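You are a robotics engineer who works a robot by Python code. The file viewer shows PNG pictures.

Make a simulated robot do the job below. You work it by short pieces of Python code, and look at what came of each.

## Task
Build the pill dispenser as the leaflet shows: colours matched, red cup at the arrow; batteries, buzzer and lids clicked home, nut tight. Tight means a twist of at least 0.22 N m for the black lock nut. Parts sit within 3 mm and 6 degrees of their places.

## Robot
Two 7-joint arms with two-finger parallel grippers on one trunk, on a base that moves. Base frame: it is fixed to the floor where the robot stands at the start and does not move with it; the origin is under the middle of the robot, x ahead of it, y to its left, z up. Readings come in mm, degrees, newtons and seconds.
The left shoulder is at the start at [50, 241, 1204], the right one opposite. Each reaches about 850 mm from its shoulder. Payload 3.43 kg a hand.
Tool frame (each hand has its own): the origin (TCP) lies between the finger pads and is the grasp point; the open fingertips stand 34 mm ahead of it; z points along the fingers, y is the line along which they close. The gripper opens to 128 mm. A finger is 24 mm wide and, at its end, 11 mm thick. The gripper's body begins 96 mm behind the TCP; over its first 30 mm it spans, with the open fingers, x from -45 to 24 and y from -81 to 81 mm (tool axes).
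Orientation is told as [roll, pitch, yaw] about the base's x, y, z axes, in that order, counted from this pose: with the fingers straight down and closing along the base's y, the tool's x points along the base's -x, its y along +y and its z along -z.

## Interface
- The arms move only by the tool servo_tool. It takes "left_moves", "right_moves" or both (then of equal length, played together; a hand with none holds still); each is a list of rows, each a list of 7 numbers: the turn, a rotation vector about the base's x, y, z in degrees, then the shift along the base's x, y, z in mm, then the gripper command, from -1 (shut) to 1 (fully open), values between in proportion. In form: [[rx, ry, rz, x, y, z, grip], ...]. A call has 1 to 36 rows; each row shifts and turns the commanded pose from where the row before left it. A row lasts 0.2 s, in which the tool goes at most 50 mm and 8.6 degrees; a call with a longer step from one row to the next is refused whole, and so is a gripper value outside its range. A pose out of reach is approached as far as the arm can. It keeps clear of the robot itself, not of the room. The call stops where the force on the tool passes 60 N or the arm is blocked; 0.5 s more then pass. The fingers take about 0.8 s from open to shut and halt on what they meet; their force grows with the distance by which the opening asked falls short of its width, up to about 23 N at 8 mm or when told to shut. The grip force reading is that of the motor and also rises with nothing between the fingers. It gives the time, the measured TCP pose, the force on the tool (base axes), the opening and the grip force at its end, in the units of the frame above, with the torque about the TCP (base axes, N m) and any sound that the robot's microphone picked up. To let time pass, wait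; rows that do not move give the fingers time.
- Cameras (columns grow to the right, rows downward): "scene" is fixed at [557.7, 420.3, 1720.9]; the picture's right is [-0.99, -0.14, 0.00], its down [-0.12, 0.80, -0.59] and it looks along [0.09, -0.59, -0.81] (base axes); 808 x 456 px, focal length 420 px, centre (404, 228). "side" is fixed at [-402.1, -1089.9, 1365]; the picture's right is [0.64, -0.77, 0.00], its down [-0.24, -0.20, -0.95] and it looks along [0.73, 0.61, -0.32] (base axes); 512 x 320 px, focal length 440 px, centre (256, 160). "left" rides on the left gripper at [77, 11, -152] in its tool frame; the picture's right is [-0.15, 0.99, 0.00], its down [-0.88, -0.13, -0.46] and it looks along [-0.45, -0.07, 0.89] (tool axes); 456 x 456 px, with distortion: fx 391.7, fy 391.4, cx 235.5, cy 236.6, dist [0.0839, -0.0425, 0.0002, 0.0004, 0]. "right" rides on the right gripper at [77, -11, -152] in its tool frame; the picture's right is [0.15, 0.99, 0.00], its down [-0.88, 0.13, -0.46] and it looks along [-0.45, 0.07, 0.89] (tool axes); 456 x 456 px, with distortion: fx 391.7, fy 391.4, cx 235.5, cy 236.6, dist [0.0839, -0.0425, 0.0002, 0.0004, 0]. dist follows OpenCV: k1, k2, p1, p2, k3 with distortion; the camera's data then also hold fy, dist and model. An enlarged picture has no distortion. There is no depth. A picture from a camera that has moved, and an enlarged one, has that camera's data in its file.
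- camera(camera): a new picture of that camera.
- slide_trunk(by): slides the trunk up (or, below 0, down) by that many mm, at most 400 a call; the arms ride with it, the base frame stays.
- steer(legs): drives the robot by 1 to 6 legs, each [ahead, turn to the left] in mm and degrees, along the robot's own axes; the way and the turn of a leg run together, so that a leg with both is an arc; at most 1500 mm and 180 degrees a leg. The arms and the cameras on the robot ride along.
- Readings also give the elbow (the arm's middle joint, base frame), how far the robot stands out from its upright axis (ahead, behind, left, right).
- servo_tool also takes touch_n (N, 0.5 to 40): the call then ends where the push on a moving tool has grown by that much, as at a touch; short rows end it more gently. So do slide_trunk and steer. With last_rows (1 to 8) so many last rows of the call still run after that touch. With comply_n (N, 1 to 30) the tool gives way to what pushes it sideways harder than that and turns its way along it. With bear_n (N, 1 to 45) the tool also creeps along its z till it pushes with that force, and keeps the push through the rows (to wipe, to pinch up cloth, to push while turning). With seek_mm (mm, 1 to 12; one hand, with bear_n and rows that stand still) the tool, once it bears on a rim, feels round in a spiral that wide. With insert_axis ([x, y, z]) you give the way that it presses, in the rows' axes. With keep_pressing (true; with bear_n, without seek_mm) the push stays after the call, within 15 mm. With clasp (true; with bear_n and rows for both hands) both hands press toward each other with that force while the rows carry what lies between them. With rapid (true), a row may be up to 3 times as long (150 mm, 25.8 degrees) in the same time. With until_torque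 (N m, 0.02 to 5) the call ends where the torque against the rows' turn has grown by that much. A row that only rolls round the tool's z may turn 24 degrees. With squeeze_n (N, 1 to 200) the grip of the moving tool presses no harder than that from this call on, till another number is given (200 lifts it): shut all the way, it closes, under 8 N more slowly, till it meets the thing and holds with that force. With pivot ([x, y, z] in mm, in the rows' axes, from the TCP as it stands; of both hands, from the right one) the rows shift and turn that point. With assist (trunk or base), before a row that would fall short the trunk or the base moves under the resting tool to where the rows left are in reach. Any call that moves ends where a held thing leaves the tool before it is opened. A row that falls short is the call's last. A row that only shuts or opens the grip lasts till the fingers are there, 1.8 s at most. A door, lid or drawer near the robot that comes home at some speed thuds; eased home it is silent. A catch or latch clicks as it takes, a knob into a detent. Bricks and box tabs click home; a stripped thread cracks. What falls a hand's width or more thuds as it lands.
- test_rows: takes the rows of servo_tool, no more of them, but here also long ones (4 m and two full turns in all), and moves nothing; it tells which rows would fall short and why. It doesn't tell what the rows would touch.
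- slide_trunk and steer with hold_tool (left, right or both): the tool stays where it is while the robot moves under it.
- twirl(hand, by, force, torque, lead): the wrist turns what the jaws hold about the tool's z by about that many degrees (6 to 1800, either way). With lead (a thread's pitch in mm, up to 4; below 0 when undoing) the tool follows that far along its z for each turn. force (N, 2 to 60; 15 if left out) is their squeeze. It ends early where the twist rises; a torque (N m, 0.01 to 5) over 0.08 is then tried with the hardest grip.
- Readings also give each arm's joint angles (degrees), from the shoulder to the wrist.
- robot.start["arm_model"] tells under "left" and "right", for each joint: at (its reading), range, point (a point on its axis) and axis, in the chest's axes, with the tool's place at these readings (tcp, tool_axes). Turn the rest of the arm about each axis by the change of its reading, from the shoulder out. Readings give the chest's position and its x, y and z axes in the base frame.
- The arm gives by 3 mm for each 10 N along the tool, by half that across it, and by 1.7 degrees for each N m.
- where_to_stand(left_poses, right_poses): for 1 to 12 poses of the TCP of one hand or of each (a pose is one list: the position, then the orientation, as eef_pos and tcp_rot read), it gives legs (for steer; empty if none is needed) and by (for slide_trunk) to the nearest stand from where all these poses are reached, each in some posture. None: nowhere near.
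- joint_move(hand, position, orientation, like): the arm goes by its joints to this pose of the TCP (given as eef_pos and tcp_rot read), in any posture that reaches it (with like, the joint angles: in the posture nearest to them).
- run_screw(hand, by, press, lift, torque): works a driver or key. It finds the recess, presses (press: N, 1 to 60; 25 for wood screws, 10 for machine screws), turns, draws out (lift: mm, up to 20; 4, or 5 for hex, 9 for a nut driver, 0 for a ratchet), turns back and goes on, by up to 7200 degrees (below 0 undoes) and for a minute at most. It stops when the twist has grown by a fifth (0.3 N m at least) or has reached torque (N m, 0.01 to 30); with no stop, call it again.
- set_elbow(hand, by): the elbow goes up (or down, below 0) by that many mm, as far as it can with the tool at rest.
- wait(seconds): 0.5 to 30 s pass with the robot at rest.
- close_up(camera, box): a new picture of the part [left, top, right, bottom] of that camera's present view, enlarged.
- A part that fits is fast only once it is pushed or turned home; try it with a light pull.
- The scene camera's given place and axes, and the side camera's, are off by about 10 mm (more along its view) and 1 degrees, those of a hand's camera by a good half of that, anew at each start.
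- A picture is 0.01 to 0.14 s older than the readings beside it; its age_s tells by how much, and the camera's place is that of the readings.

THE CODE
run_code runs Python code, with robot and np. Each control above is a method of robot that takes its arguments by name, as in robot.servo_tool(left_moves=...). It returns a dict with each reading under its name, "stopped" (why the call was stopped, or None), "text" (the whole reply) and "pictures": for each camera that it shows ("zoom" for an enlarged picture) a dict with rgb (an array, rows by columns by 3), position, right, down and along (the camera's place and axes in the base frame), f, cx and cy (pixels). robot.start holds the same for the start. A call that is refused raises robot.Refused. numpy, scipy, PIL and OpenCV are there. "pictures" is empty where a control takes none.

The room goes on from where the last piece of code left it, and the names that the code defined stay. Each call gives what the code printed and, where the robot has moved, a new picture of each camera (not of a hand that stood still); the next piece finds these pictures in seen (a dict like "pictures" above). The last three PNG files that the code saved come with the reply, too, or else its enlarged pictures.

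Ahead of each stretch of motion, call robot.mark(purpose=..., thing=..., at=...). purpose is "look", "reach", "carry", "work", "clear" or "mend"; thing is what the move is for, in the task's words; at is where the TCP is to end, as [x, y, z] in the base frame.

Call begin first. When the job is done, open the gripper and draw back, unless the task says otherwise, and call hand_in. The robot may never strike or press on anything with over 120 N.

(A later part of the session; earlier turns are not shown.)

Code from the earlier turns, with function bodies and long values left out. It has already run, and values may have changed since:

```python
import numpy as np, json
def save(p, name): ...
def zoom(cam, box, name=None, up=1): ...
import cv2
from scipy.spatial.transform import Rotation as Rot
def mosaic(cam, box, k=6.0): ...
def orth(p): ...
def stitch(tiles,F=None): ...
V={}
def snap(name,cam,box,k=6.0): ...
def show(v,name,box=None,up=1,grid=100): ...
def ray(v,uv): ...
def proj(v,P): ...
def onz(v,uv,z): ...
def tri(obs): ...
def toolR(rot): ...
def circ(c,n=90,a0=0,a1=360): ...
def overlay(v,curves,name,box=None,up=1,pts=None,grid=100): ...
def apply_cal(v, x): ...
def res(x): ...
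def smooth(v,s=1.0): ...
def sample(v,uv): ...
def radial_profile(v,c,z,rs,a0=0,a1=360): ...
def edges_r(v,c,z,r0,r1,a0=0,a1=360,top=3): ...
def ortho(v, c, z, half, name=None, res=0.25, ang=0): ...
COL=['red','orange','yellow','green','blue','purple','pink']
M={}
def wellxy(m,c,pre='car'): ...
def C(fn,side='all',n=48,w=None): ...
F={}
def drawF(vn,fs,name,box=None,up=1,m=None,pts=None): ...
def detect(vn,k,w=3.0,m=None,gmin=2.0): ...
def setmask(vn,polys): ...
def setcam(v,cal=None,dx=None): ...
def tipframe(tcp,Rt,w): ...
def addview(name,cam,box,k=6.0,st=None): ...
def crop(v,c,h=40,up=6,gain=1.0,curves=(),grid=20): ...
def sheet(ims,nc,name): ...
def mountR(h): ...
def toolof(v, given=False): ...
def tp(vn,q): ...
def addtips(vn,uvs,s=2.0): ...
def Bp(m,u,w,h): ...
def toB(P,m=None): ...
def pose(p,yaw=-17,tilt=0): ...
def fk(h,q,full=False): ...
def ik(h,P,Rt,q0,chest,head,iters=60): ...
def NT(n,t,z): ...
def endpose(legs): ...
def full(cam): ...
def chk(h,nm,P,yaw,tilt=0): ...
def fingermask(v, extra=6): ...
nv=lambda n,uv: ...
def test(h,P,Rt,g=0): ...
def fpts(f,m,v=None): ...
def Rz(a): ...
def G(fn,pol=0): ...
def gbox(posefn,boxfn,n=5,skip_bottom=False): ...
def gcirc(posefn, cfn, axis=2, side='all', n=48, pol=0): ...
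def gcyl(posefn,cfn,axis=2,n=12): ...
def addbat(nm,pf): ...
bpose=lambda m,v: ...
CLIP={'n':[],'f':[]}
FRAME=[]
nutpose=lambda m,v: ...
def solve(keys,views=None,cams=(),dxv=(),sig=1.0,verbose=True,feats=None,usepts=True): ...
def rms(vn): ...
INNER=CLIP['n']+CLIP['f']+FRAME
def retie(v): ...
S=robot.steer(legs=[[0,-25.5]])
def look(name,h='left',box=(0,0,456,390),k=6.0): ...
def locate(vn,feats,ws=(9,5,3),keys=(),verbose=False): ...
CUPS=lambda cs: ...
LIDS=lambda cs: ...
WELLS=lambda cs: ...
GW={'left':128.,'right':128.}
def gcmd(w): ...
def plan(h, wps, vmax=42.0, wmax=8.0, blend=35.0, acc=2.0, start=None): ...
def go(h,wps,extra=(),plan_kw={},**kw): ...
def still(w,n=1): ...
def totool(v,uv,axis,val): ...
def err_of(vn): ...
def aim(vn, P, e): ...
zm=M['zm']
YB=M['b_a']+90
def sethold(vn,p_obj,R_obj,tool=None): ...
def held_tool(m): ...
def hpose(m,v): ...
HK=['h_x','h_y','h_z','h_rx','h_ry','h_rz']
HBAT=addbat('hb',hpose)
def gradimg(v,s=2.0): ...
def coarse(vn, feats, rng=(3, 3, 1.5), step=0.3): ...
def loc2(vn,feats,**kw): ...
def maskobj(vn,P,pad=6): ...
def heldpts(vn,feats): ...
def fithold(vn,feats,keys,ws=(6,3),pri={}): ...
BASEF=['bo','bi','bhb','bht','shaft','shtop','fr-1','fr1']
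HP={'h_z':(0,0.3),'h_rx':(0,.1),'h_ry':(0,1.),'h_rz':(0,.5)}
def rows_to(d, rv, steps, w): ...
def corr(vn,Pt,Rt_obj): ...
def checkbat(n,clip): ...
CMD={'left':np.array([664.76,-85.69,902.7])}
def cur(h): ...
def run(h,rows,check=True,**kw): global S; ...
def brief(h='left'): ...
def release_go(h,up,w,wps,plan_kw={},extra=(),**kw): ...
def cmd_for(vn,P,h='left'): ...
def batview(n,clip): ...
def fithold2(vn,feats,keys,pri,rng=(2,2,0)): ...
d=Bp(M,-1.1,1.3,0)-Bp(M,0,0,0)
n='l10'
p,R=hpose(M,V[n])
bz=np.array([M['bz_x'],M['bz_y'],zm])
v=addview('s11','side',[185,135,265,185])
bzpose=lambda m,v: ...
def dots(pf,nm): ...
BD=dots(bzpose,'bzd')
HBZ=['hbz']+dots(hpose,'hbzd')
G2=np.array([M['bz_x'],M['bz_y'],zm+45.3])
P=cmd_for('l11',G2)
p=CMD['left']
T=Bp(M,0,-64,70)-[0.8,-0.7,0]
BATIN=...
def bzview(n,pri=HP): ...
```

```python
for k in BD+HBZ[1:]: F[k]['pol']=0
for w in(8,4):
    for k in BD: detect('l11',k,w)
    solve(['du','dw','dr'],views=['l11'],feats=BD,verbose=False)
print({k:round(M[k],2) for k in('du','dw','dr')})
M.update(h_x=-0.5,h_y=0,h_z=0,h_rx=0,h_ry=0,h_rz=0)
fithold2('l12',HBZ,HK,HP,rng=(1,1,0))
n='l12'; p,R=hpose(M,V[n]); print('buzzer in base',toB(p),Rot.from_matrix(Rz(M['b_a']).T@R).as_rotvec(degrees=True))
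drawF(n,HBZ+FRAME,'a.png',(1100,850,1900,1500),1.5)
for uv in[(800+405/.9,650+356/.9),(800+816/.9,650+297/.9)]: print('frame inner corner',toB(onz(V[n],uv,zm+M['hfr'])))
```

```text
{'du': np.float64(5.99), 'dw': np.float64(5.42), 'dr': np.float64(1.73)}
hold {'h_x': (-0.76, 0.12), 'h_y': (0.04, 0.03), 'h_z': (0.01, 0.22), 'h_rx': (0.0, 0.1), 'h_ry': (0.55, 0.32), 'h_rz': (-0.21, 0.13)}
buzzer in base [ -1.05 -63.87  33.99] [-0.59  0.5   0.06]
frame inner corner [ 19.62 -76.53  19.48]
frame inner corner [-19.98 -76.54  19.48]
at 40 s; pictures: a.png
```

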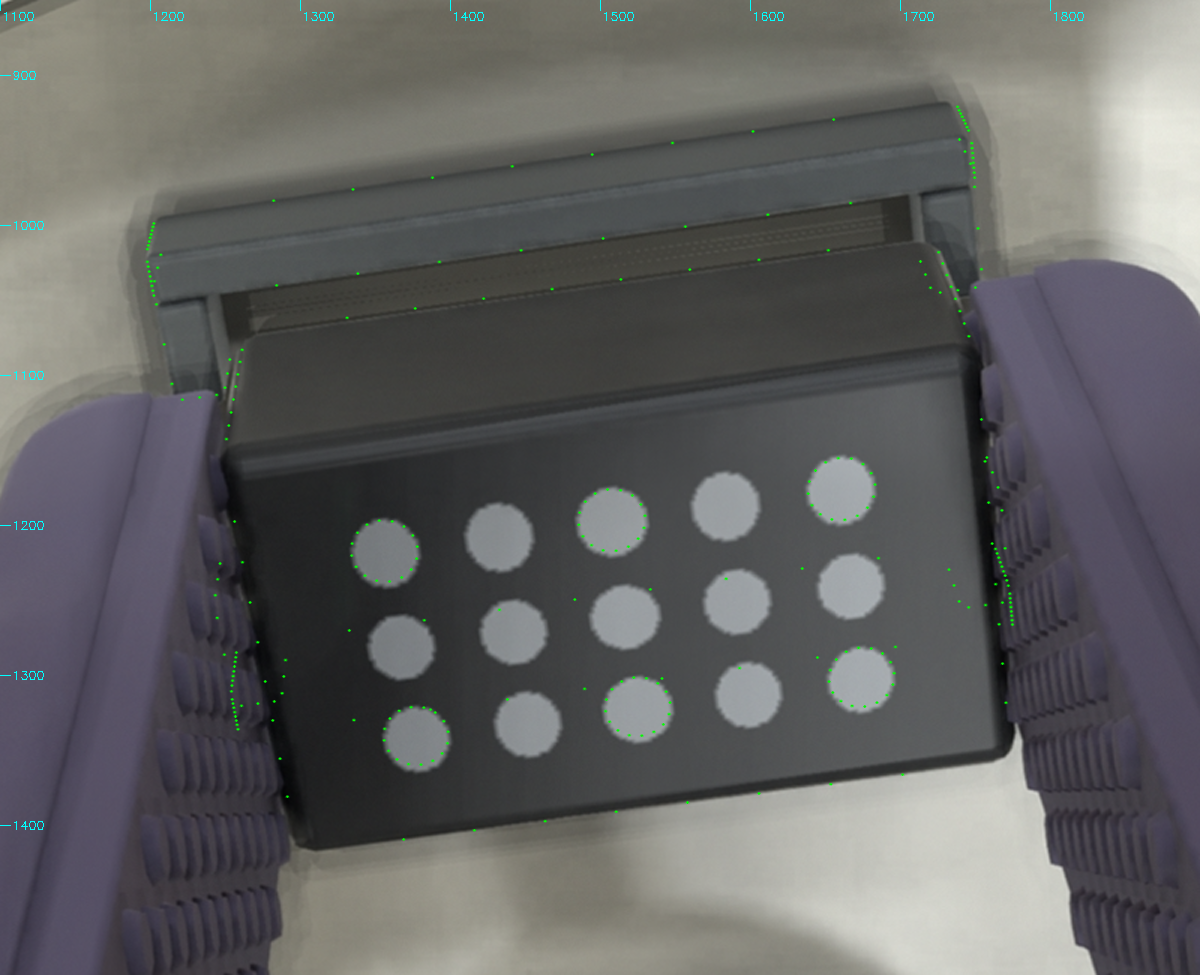

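```python
d=Bp(M,1.0,-0.1,0)-Bp(M,0,0,0)
robot.mark(purpose="work",thing="buzzer",at=list(Bp(M,0,-64,57.5)))
run('left',rows_to(d,[0,0,0],[(0.8,-0.5),(0.2,-1.5),(0,-1.5),(0,-1.5),(0,-1.5),(0,-1.5)],0),touch_n=4)
bzview('l13')
```

```text
t 41.2 left [591.8, -130.7, 922.5] cmd [ 590.04 -130.36  922.5 ] [0.4, 0.2, 72.8] F [0.3, -0.6, 0.2] T [0.0, 0.01, -0.01] w 39.3 gf 22.7 q [ 87.  46. -96. 120. -95.  84.   6.]
  >> stopped in row 6 (left hand): the force on the tool changed by as much as was asked; the commanded pose now lies on the row's line, as far along as the tool got
l13 true-reading [-1.18 -0.29  0.27] rot [ 0.18  0.   -0.02]
hold {'h_x': (-0.86, 0.12), 'h_y': (0.03, 0.03), 'h_z': (0.08, 0.22), 'h_rx': (0.0, 0.1), 'h_ry': (0.17, 0.36), 'h_rz': (-0.18, 0.13)}
buzzer in base [  0.46 -63.26  29.87] [-0.2   0.45  0.03] true-cmd [ 0.59 -0.63  0.27]
at 41 s; pictures: scene, left, side, a.png
```

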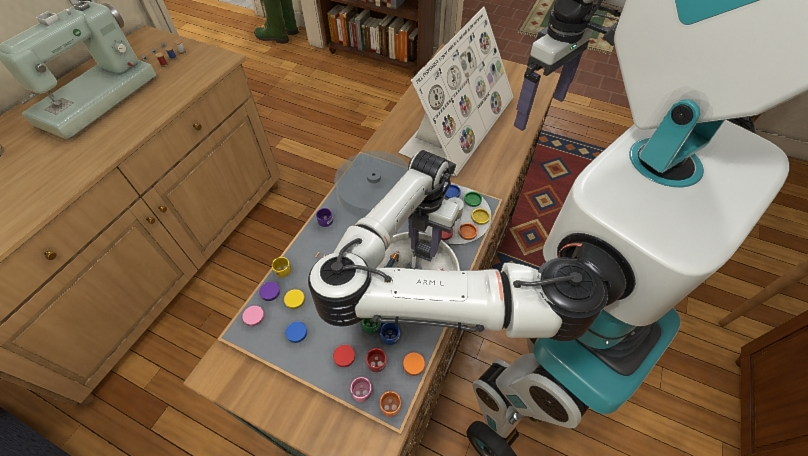

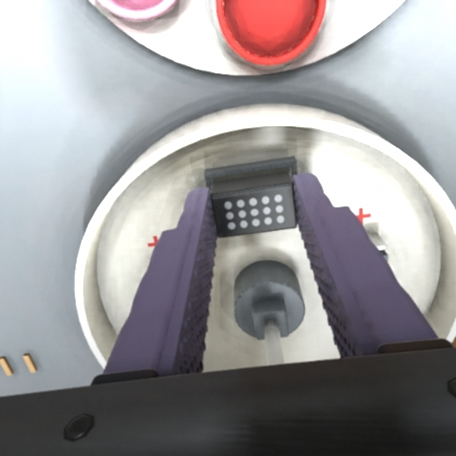

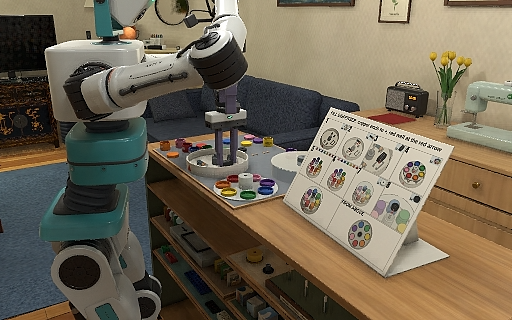

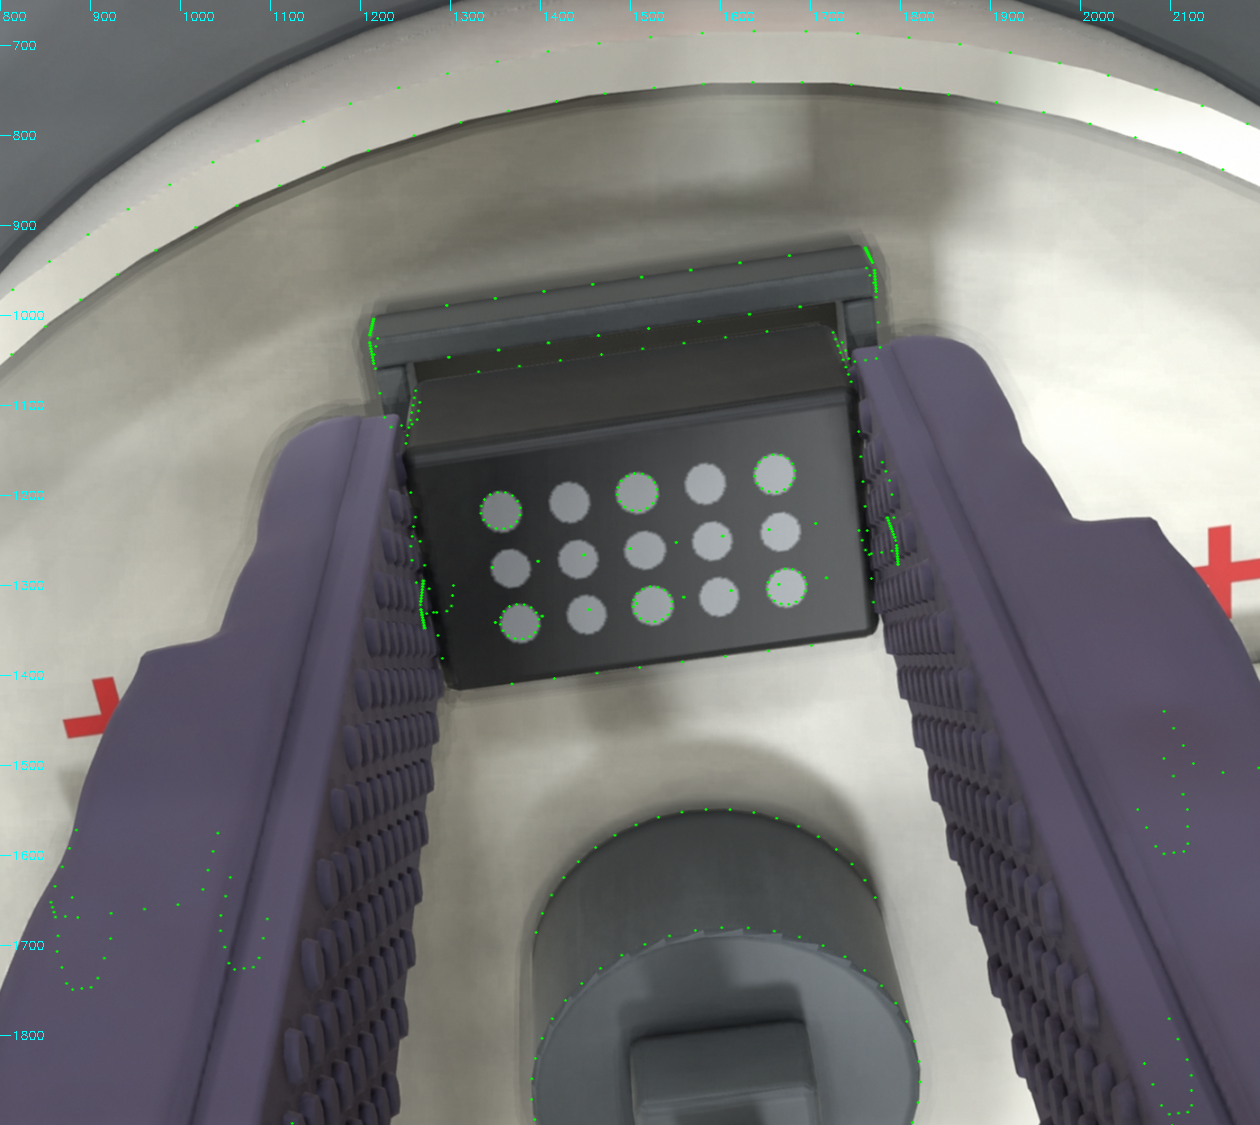

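```python
d=Bp(M,-0.5,-0.8,0)-Bp(M,0,0,0)
run('left',rows_to(d,[0,0,0],[(1.0,0.3),(0,0),(0,-1.),(0,-1.5),(0,-1.5),(0,-1.5),(0,-1.5)],0),touch_n=4)
bzview('l14')
```

```text
t 42.9 left [589.6, -130.4, 916.3] cmd [ 589.32 -130.97  915.8 ] [0.5, 0.2, 72.8] F [0.1, -0.3, 0.8] T [0.03, -0.03, 0.0] w 39.3 gf 23.1 q [ 87.  46. -96. 119. -96.  83.   6.]
l14 true-reading [ 0.14 -1.11  0.46] rot [ 0.17 -0.04 -0.03]
hold {'h_x': (-0.82, 0.14), 'h_y': (0.03, 0.03), 'h_z': (0.09, 0.24), 'h_rx': (0.01, 0.1), 'h_ry': (0.4, 0.41), 'h_rz': (-0.21, 0.13)}
buzzer in base [ -0.27 -64.06  23.86] [-0.43  0.5   0.04] true-cmd [ 0.41 -0.54  0.96]
at 43 s; pictures: scene, left, side, a.png
```

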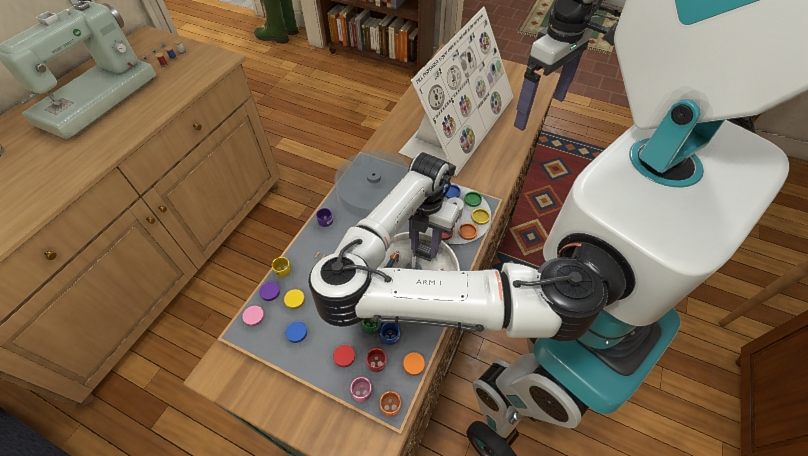

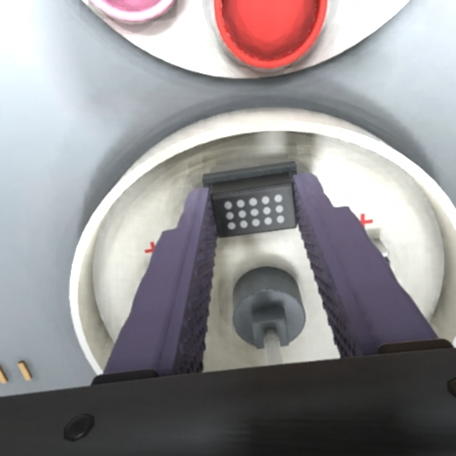

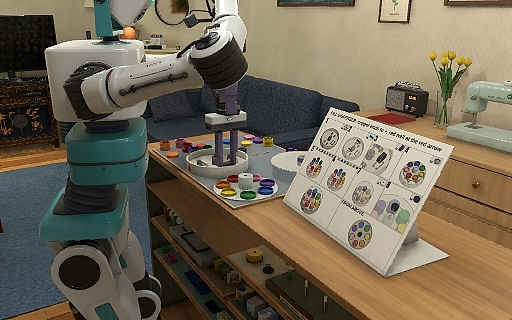

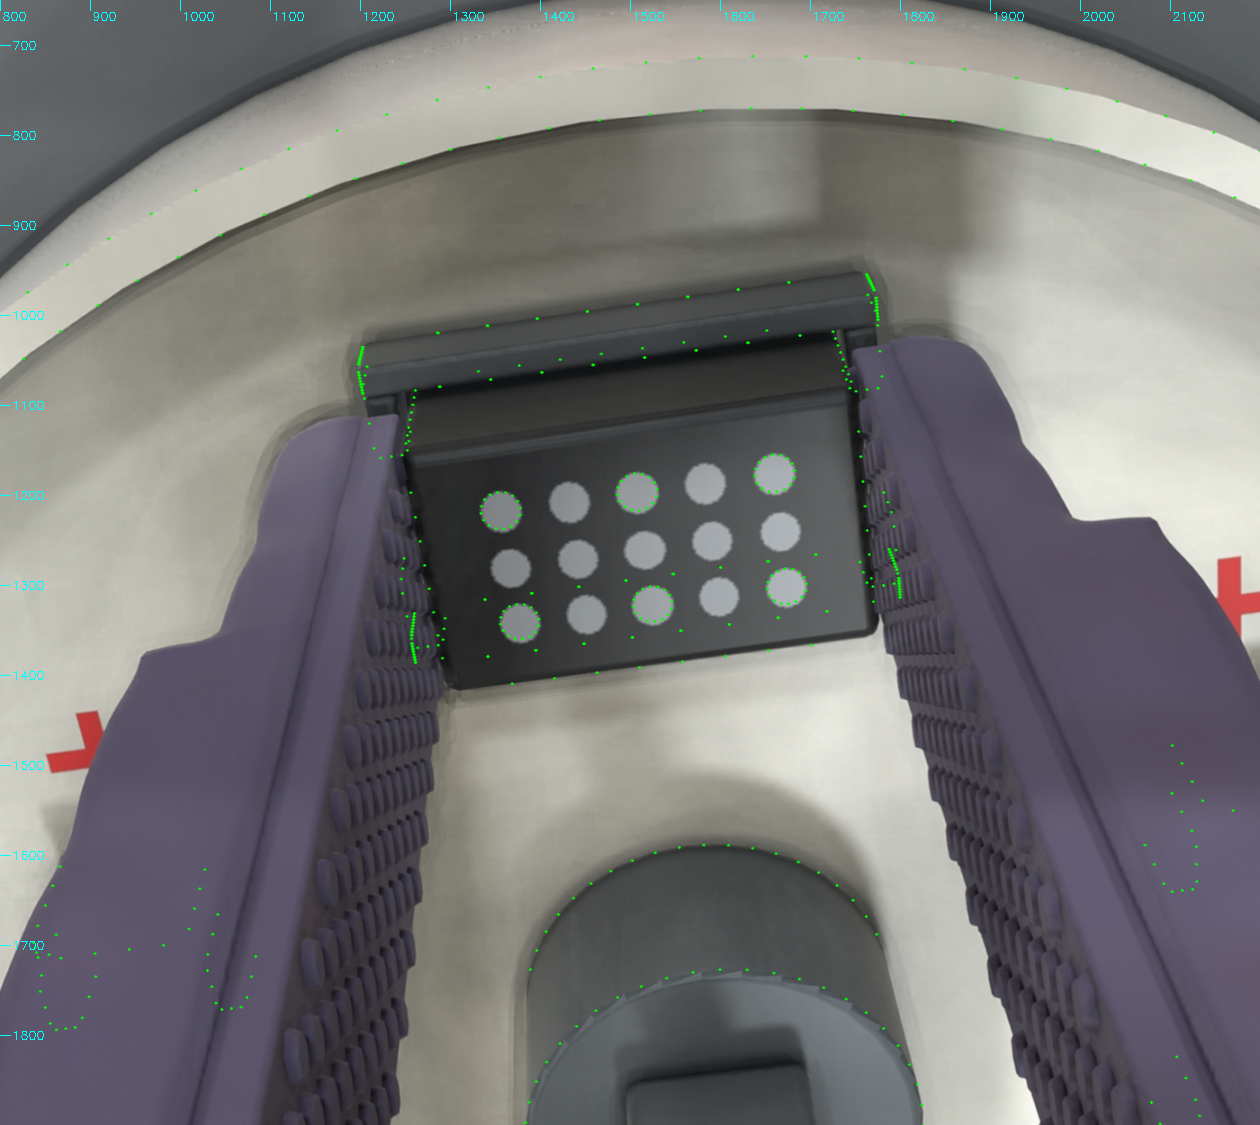

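```python
run('left',rows_to(d,[0,0,0],[(0,-1.7)]*5,0),touch_n=22)
bzview('l15',dict(HP,h_z=(0,2)))
```

```text
t 44.1 left [590.5, -130.4, 914.7] cmd [ 589.32 -130.97  907.3 ] [0.3, 0.1, 72.8] F [2.4, 4.1, 16.2] T [0.1, 0.06, -0.05] w 39.3 gf 23.3 q [ 86.  46. -96. 119. -96.  83.   6.]
  >> heard: snap
l15 true-reading [-0.76 -1.13  0.35] rot [ 0.1   0.01 -0.16]
hold {'h_x': (-0.95, 0.2), 'h_y': (0.02, 0.03), 'h_z': (0.36, 0.36), 'h_rx': (0.01, 0.1), 'h_ry': (0.36, 0.45), 'h_rz': (-0.18, 0.13)}
buzzer in base [ -0.14 -63.93  21.88] [-0.37  0.34 -0.11] true-cmd [ 0.41 -0.56  7.75]
at 44 s; pictures: scene, side, a.png
```

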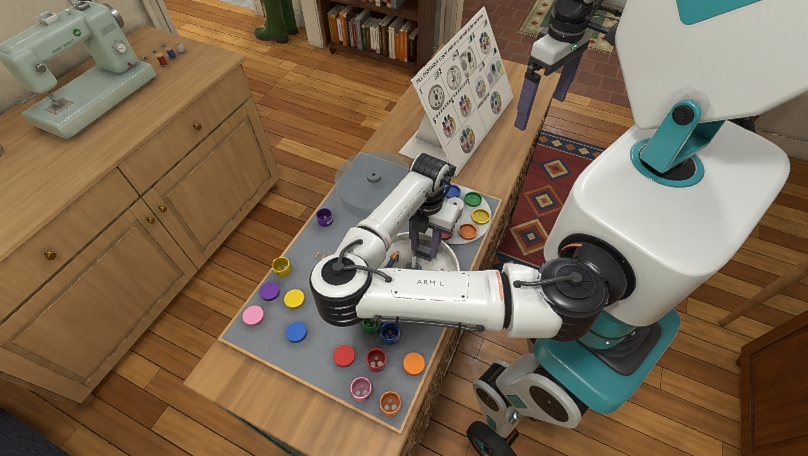

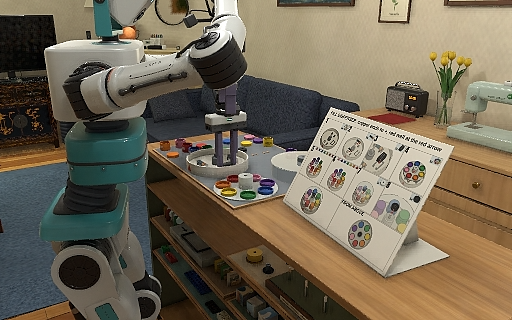

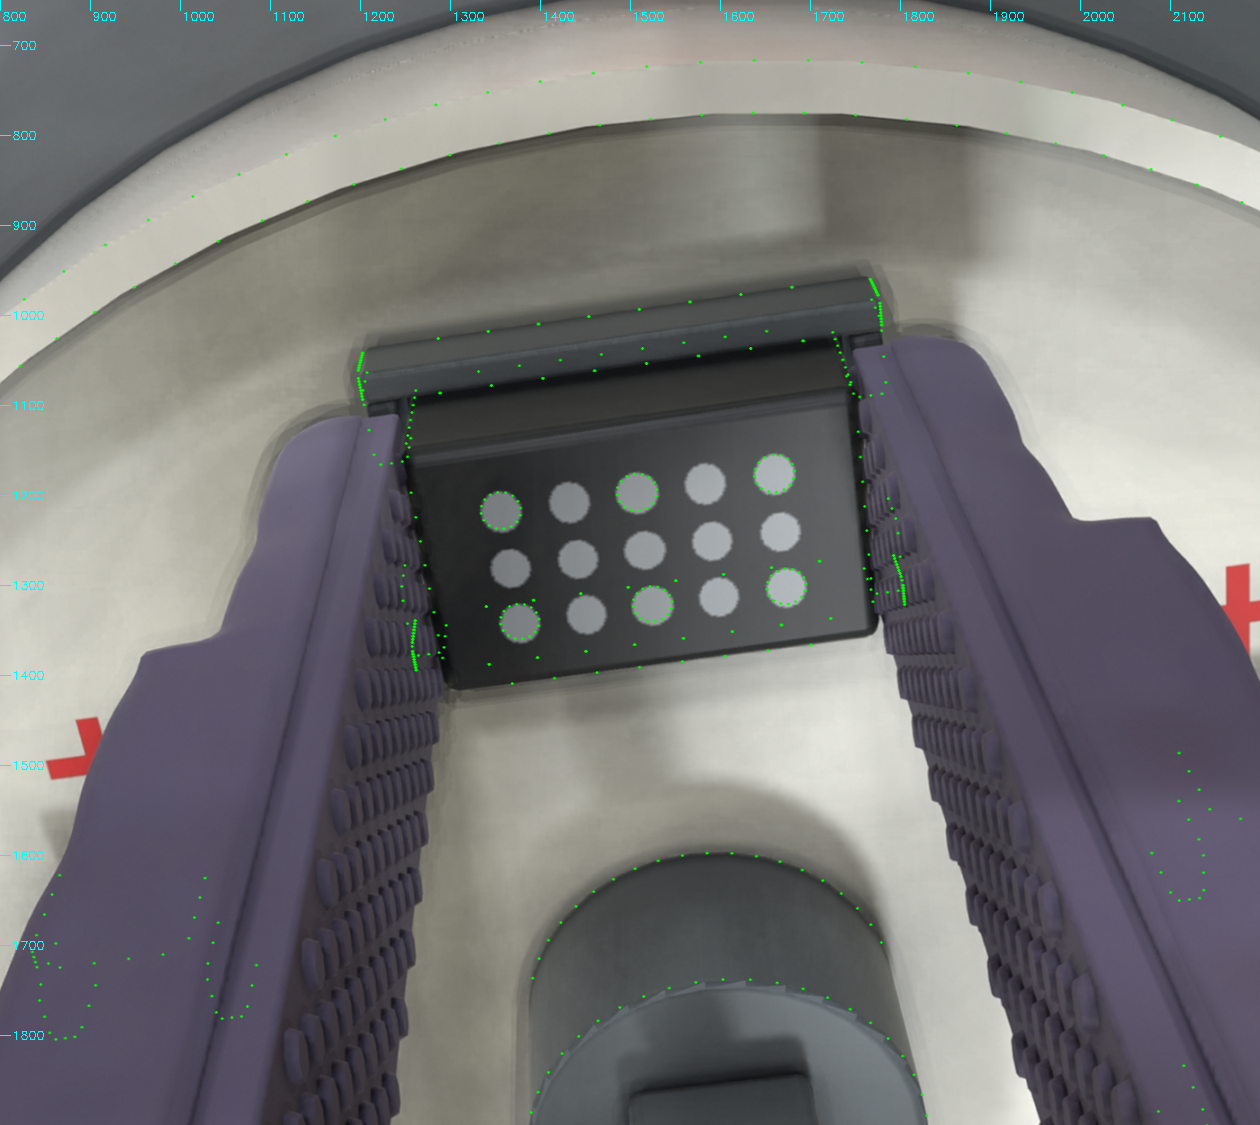

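```python
def fclear(c,yaw,half,obst):
    # least gap between the two fingers (inner face at half) and round obstacles (x,y,r)
    R=Rz(yaw)[:2,:2]; best=99
    for x,y,r in obst:
        q=np.abs(R.T@(np.array([x,y])-c)); dx=max(q[0]-12,0); dy=max(half-q[1],q[1]-half-11,0); best=min(best,np.hypot(dx,dy)-r)
    return best
XY=lambda k:np.array([M[k+'_x'],M[k+'_y']])
def wellpos(c):
    a=np.radians(M['b_a']+180+COL.index(c)*360/7); return XY('b')+70*np.array([np.cos(a),np.sin(a)])
yaws=np.arange(-60,121,15)
print('yaw      ',yaws)
for c in COL:
    ob=[(*XY('cup_'+o),20) for o in COL if o!=c]+[(*XY('b'),106),(*XY('cov'),106)]
    print('cup pick ',c.ljust(7),[int(fclear(XY('cup_'+c),y,25,ob)) for y in yaws])
    ob=[(*wellpos(o),20) for o in COL if o!=c]+[(*XY('b'),22)]
    print('cup place',c.ljust(7),[int(fclear(wellpos(c),y,23,ob)) for y in yaws])
for c in COL:
    ob=[(*XY('lid_'+o),22.4) for o in COL if o!=c]+[(*XY('b'),106),(*XY('nut'),17)]
    print('lid pick ',c.ljust(7),[int(fclear(XY('lid_'+c),y,27,ob)) for y in yaws])
    ob=[(*wellpos(o),22.4) for o in COL if o!=c]+[(*XY('b'),22)]
    print('lid place',c.ljust(7),[int(fclear(wellpos(c),y,25,ob)) for y in yaws])
chest=np.array([189.2,-23.3,1203.4]); qn=S['left_joint angles']
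def chk(nm,P,yaw,tilt=0):
    q,e,el=ik('left',P,toolR([0,-tilt,yaw]),qn,chest,-39.1,150); print(nm,np.round(P),yaw,'err',round(e,1),np.round(q))
for c in COL:
    chk('cup '+c,[*XY('cup_'+c),zm+48],30); chk('lid '+c,[*XY('lid_'+c),zm+36],30); chk('well '+c,[*wellpos(c),zm+90],30)
chk('car',[*XY('car'),zm+52],0); chk('car up',[*XY('b'),zm+175],90); chk('cov',[*XY('cov'),zm+80],30); chk('lid up',[*XY('lid_orange'),zm+115],30)
def unwrap(vn,c):
    v=V[vn]; a=np.radians(np.arange(0,360,1.0)); h=np.arange(30,0,-0.35)
    P=np.stack([M['cup_'+c+'_x']+20*np.cos(a)[None]+0*h[:,None],M['cup_'+c+'_y']+20*np.sin(a)[None]+0*h[:,None],zm+h[:,None]+0*a[None]],-1)
    uv=(proj(v,P)-.5).astype(np.float32); im=cv2.remap(v['rgb'],uv[...,0],uv[...,1],cv2.INTER_CUBIC)
    d=v['position'][:2]-XY('cup_'+c); im[:,(np.cos(a)*d[0]+np.sin(a)*d[1])<25]=0; return im
sheet([unwrap(vn,c) for c in COL for vn in('si0','sc0','l0' if c not in('yellow','purple') else 'l1','l3' if c=='yellow' else 'l11' if c=='purple' else 'r0')],4,'a.png')
```

```text
yaw       [-60 -45 -30 -15   0  15  30  45  60  75  90 105 120]
cup pick  red     [13, 7, 6, 7, 6, 8, 15, 24, 31, 36, 29, 22, 13]
cup place red     [4, 6, 5, 4, 6, 6, 4, 8, 12, 13, 11, 6, 4]
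cup pick  orange  [15, 24, 31, 36, 29, 22, 13, 7, 6, 8, 6, 8, 15]
cup place orange  [13, 12, 9, 4, 6, 6, 4, 4, 6, 4, 6, 11, 13]
cup pick  yellow  [99, 99, 99, 99, 99, 99, 99, 99, 99, 99, 99, 99, 99]
cup place yellow  [6, 4, 9, 12, 13, 11, 6, 4, 6, 4, 4, 6, 6]
cup pick  green   [8, 8, 10, 8, 9, 6, -2, -8, -6, -7, -7, 0, 8]
cup place green   [6, 4, 5, 6, 4, 6, 12, 13, 12, 8, 4, 6, 6]
cup pick  blue    [8, 7, 6, 7, 6, 6, -2, -8, -6, -7, -7, 0, 8]
cup place blue    [11, 5, 5, 6, 4, 4, 6, 5, 5, 10, 13, 13, 11]
cup pick  purple  [22, 23, 22, 22, 25, 31, 39, 48, 45, 36, 28, 23, 22]
cup place purple  [7, 12, 13, 12, 7, 4, 6, 5, 5, 5, 6, 4, 7]
cup pick  pink    [13, 7, 6, 7, 6, 8, 13, 7, 6, 8, 6, 8, 13]
cup place pink    [4, 6, 5, 5, 11, 13, 13, 10, 5, 5, 6, 4, 4]
lid pick  red     [65, 57, 49, 45, 45, 46, 44, 47, 53, 59, 58, 60, 65]
lid place red     [0, 2, 0, 0, 1, 1, 0, 4, 10, 11, 10, 3, 0]
lid pick  orange  [79, 71, 66, 63, 63, 63, 63, 66, 71, 79, 86, 84, 79]
lid place orange  [11, 10, 5, 0, 1, 1, 0, 0, 2, 0, 2, 9, 11]
lid pick  yellow  [8, 17, 25, 21, 18, 19, 14, 5, 1, 3, 2, 2, 8]
lid place yellow  [1, 0, 5, 10, 11, 9, 2, 0, 2, 0, 0, 1, 1]
lid pick  green   [30, 30, 29, 29, 20, 14, 14, 15, 13, 17, 25, 29, 30]
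lid place green   [1, 0, 0, 2, 0, 3, 10, 11, 10, 4, 0, 1, 1]
lid pick  blue    [45, 38, 28, 21, 18, 19, 18, 18, 23, 32, 41, 47, 45]
lid place blue    [8, 1, 0, 2, 0, 0, 2, 1, 1, 7, 11, 11, 8]
lid pick  purple  [8, 5, 3, 5, 3, 5, 12, 5, 1, 3, 2, 2, 8]
lid place purple  [4, 10, 11, 10, 3, 0, 2, 1, 1, 1, 2, 0, 4]
lid pick  pink    [13, 5, 3, 5, 3, 5, 12, 21, 29, 37, 30, 22, 13]
lid place pink    [0, 2, 0, 1, 8, 11, 11, 6, 1, 1, 2, 0, 0]
cup red [659. 144. 905.] 30 err 0.0 [  86.  105. -101.  132.  -99.   79.  -83.]
lid red [728. 141. 893.] 30 err 0.0 [  86.   96. -101.  116.  -96.   77.  -90.]
well red [542. -49. 947.] 30 err 0.0 [ 91.  59. -96. 141. -94.  86. -29.]
cup orange [617. 225. 905.] 30 err 0.0 [  83.  125. -101.  137. -100.   76.  -98.]
lid orange [582. 138. 893.] 30 err 18.2 [  82.  109. -105.  144. -107.   76.  -72.]
well orange [ 551. -109.  947.] 30 err 0.0 [ 91.  47. -95. 130. -93.  86. -29.]
cup yellow [920. -44. 905.] 30 err 0.1 [  86.   45.  -95.   49.  -87.   82. -107.]
lid yellow [870.  28. 893.] 30 err 0.1 [ 86.  64. -98.  76. -89.  78. -99.]
well yellow [ 604. -139.  947.] 30 err 0.0 [ 91.  46. -95. 117. -91.  86. -39.]
cup green [685.  63. 905.] 30 err 0.1 [  88.   86. -100.  125.  -98.   80.  -72.]
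lid green [749.  36. 893.] 30 err 0.0 [  87.   77. -100.  109.  -95.   78.  -79.]
well green [ 660. -117.  947.] 30 err 0.0 [ 91.  52. -95. 112. -91.  86. -51.]
cup blue [640.  83. 905.] 30 err 0.0 [  87.   93. -102.  135. -100.   80.  -68.]
lid blue [843. 104. 893.] 30 err 0.1 [  86.   78.  -99.   87.  -90.   77. -101.]
well blue [678. -59. 947.] 30 err 0.1 [ 91.  63. -96. 117. -91.  86. -57.]
cup purple [ 856. -203.  905.] 30 err 0.2 [ 85.  24. -94.  41. -88.  83. -94.]
lid purple [932.  17. 893.] 30 err 0.2 [  84.   52.  -96.   50.  -86.   80. -112.]
well purple [644.  -9. 947.] 30 err 0.0 [ 92.  73. -96. 129. -92.  86. -56.]
cup pink [678. 206. 905.] 30 err 0.0 [  86.  113. -100.  126.  -97.   78.  -98.]
lid pink [949.  80. 893.] 30 err 0.1 [  84.   56.  -96.   47.  -85.   80. -121.]
well pink [584.  -4. 947.] 30 err 0.0 [ 92.  73. -97. 140. -94.  86. -44.]
car [ 527. -271.  909.] 0 err 0.1 [ 87.  17. -97.  97. -94.  83. -60.]
car up [ 609.  -70. 1032.] 90 err 0.0 [100.  59. -87. 126. -79.  96.  17.]
cov [ 748. -329.  937.] 30 err 0.0 [ 88.   6. -93.  37. -89.  86. -80.]
lid up [582. 138. 972.] 30 err 33.5 [ 95. 112. -92. 144. -89.  93. -75.]
at 44 s; pictures: a.png
```

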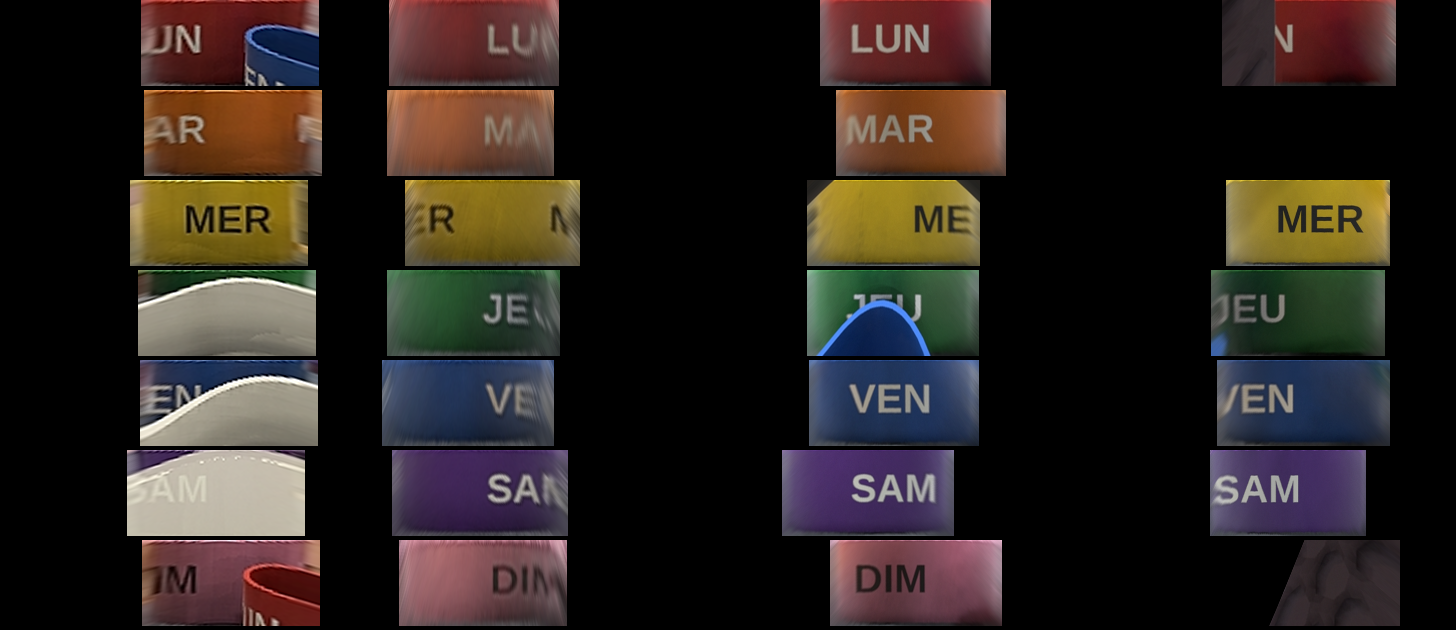

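```python
YC=M['car_a']-90
car=np.array([M['car_x'],M['car_y'],zm]); p,R=cur('left'); up=7.0
pre=[[0,0,0,0,0,up,gcmd(0)]]+still(48)
rows,Y=plan('left',[(Bp(M,0,-66,108),[0,0,YB-5],50),(car+[0,0,112],[0,0,YC],58),(car+[0,0,84],None,58)],start=(p+[0,0,up],R,48),blend=[28,24],vmax=40)
rowsL=pre+rows
pr=np.array(S['right_eef_pos']); rr,_=plan('right',[(pr+[-50,-85,8],None,128)],vmax=16)
rowsR=still(128,2)+rr; rowsR+=still(128,len(rowsL)-len(rowsR)); print(len(rowsL),len(rowsR))
t=robot.test_rows(left_moves=rowsL,right_moves=rowsR)['text']; print(t); assert 'every row' in t
robot.mark(purpose="reach",thing="carousel",at=list(car+[0,0,52]))
S=robot.servo_tool(left_moves=rowsL,right_moves=rowsR); CMD['left']=p+np.array(rowsL)[:,3:6].sum(0); GW['left']=58; brief('left'); print(S['right_eef_pos'])
CARF=['hub','hole','plate']+WELLS(COL)
look('l16'); loc2('l16',CARF+['knob','knobh']); print('true-cmd',toolof(V['l16'])[0]-CMD['left'])
drawF('l16',CARF+['bo','bi','knob'],'a.png',None,0.45)
v=addview('c16','scene',[350,225,480,320]); drawF('c16',['bo','bi','bht','shtop'],'b.png',None,1.5)
```

```text
16 16
every row is in reach
t 48.4 left [527.3, -271.2, 942.3] cmd [ 527.18 -271.36  941.34] [-0.1, 0.2, -17.2] F [-0.2, -0.3, 0.2] T [0.04, -0.02, 0.0] w 57.0 gf 0.1 q [ 88.  17. -93.  98. -92.  87. -78.]
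[324.0, -430.6, 1185.4]
l16 true-reading [ 0.34 -0.13 -0.84] rot [ 0.05  0.   -0.06]
true-cmd [0.46 0.03 0.12]
at 48 s; pictures: scene, right, left, side, a.png, b.png
```

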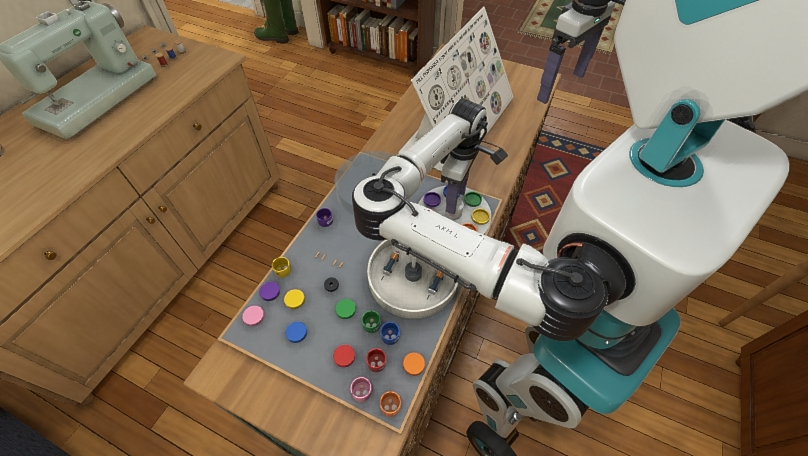

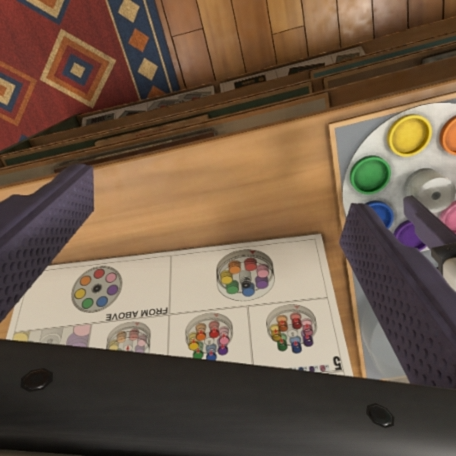

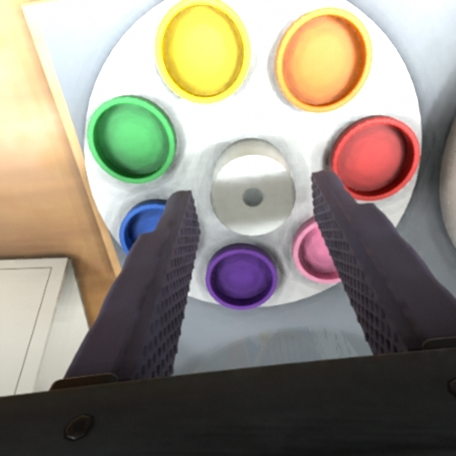

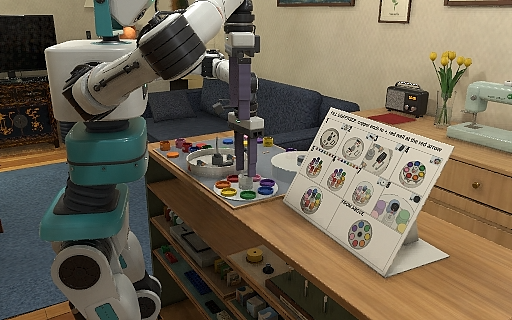

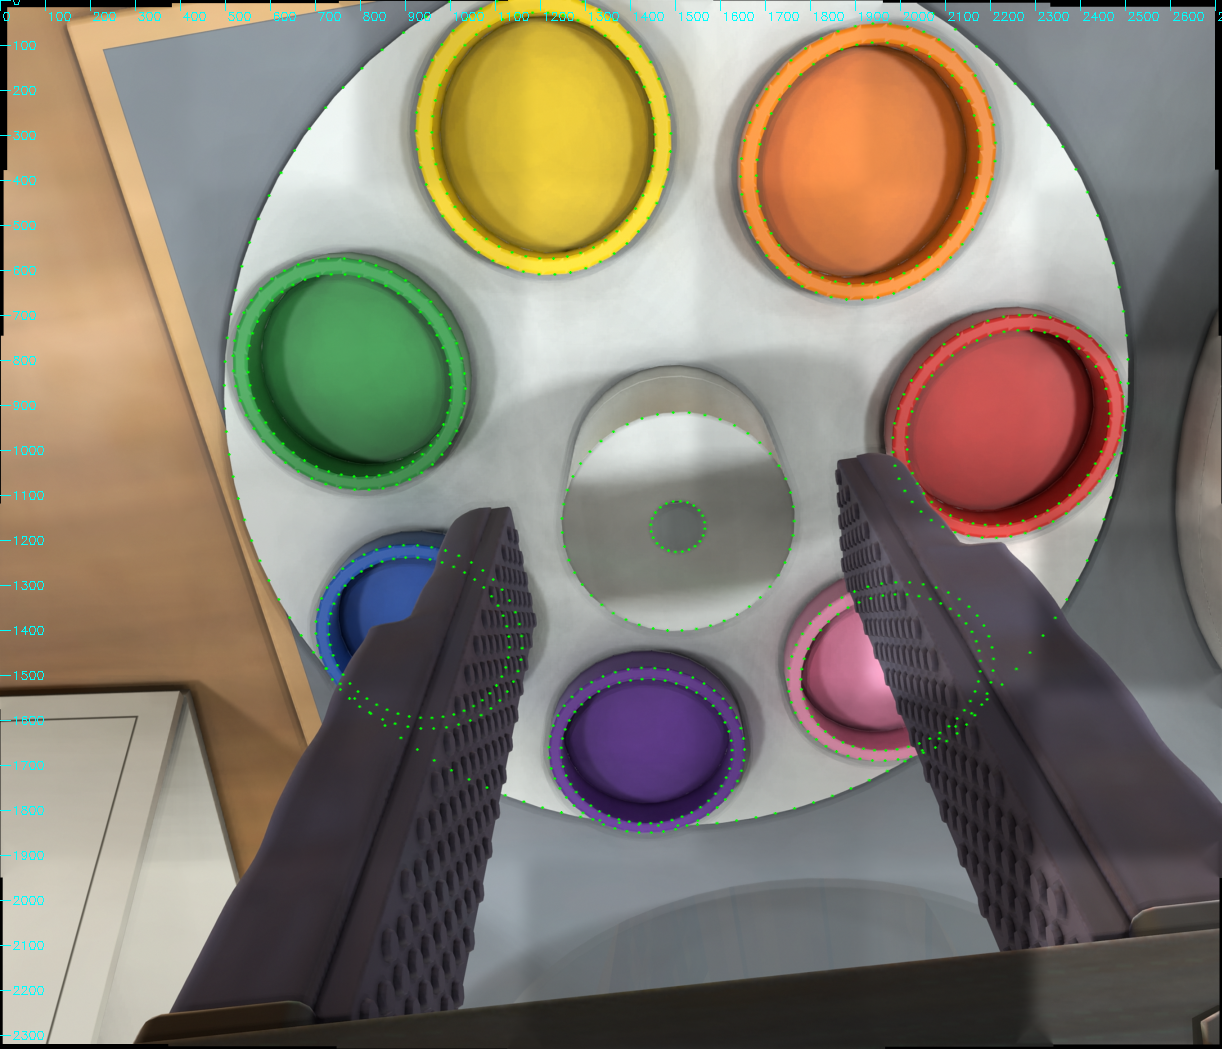

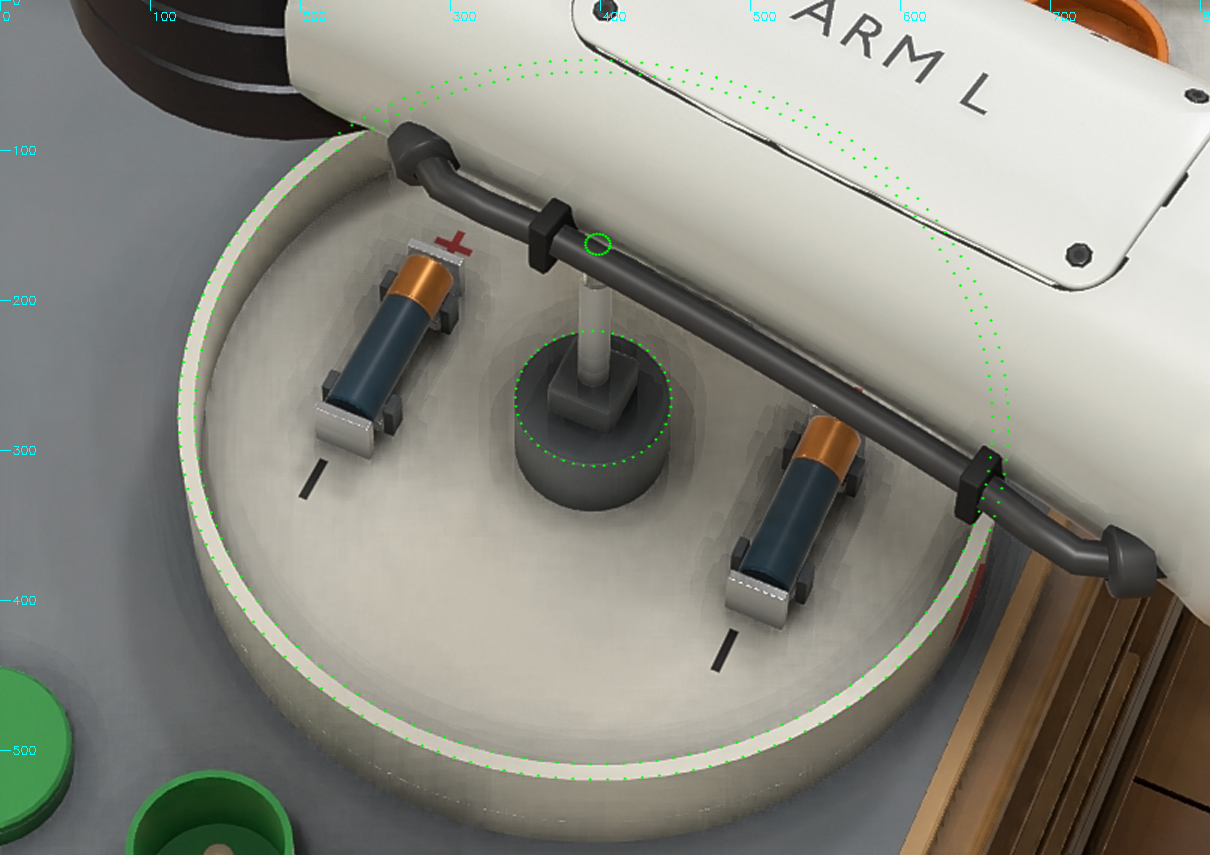

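```python
G3=car+[0,0,50]; P=cmd_for('l16',G3)
go('left',[(P,[0,0,YC],52)],extra=still(0,1),plan_kw=dict(vmax=16))
assert 41<S['left_grip_width']<45
sethold(None,car,Rz(M['car_a']),tool=(G3,toolR([0,0,YC])))
def subpose(pf,off):
    def f(m,v):
        p,R=pf(m,v); return p+R@np.asarray(off(m),float),R
    return f
HCAR=[]
for i,c in enumerate(COL):
    a=np.radians(i*360/7); pf=subpose(hpose,lambda m,a=a:(70*np.cos(a),70*np.sin(a),0))
    F['hwo_'+c]=gcirc(pf,lambda m:(m['hw'],m['rwo'])); F['hwi_'+c]=gcirc(pf,lambda m:(m['hw'],m['rwi'])); HCAR+=['hwo_'+c,'hwi_'+c]
F['hhub']=gcirc(hpose,lambda m:(m['hhub'],m['rhub'])); F['hhole']=gcirc(hpose,lambda m:(m['hhub'],m['rhole']),n=24); F['hplate']=gcirc(hpose,lambda m:(m['hpl'],m['Rcar']),n=120); HCAR+=['hhub','hhole','hplate']
p=CMD['left']; B=Bp(M,0,0,0); dirv=(B-car)/np.linalg.norm(B-car); off=np.array([-0.4,0.4,0])
robot.mark(purpose="carry",thing="carousel",at=list(B+[0,0,86]))
go('left',[(p+[0,0,75],[0,0,YC],0),(car+dirv*55+[0,0,174],[0,0,YC+28],0),(B+off+[0,0,174],[0,0,YB-3],0),(B+off+[0,0,163],[0,0,YB],0)],plan_kw=dict(blend=[25,25,10],vmax=32,wmax=7))
look('l17'); drawF('l17',HCAR+CUPS(COL)+LIDS(COL)+['bo','nuth'],'a.png',None,0.45)
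v=addview('s17','side',[165,100,275,185]); v['via']='l17'; drawF('s17',HCAR+['bo','shaft','shtop'],'b.png',None,2)
v=addview('c17','scene',[350,190,480,320]); v['via']='l17'; drawF('c17',HCAR+['bo'],'c.png',None,1.2)
```

```text
t 50.9 left [527.1, -271.1, 907.5] cmd [ 526.71 -271.39  907.22] [0.2, -0.2, -17.3] F [-0.4, 0.3, 0.1] T [-0.03, -0.12, -0.07] w 43.5 gf 22.5 q [ 85.  17. -96.  97. -96.  84. -77.]
held at [ 0.  0. 50.]
t 54.6 left [609.1, -68.3, 1019.7] cmd [ 608.53  -69.16 1020.34] [-0.2, 0.1, 72.8] F [-0.2, 0.1, -1.7] T [-0.01, -0.01, -0.02] w 43.5 gf 23.0 q [100.  60. -89. 127. -81.  94.  -1.]
at 55 s; pictures: scene, left, side, a.png, b.png, c.png
```

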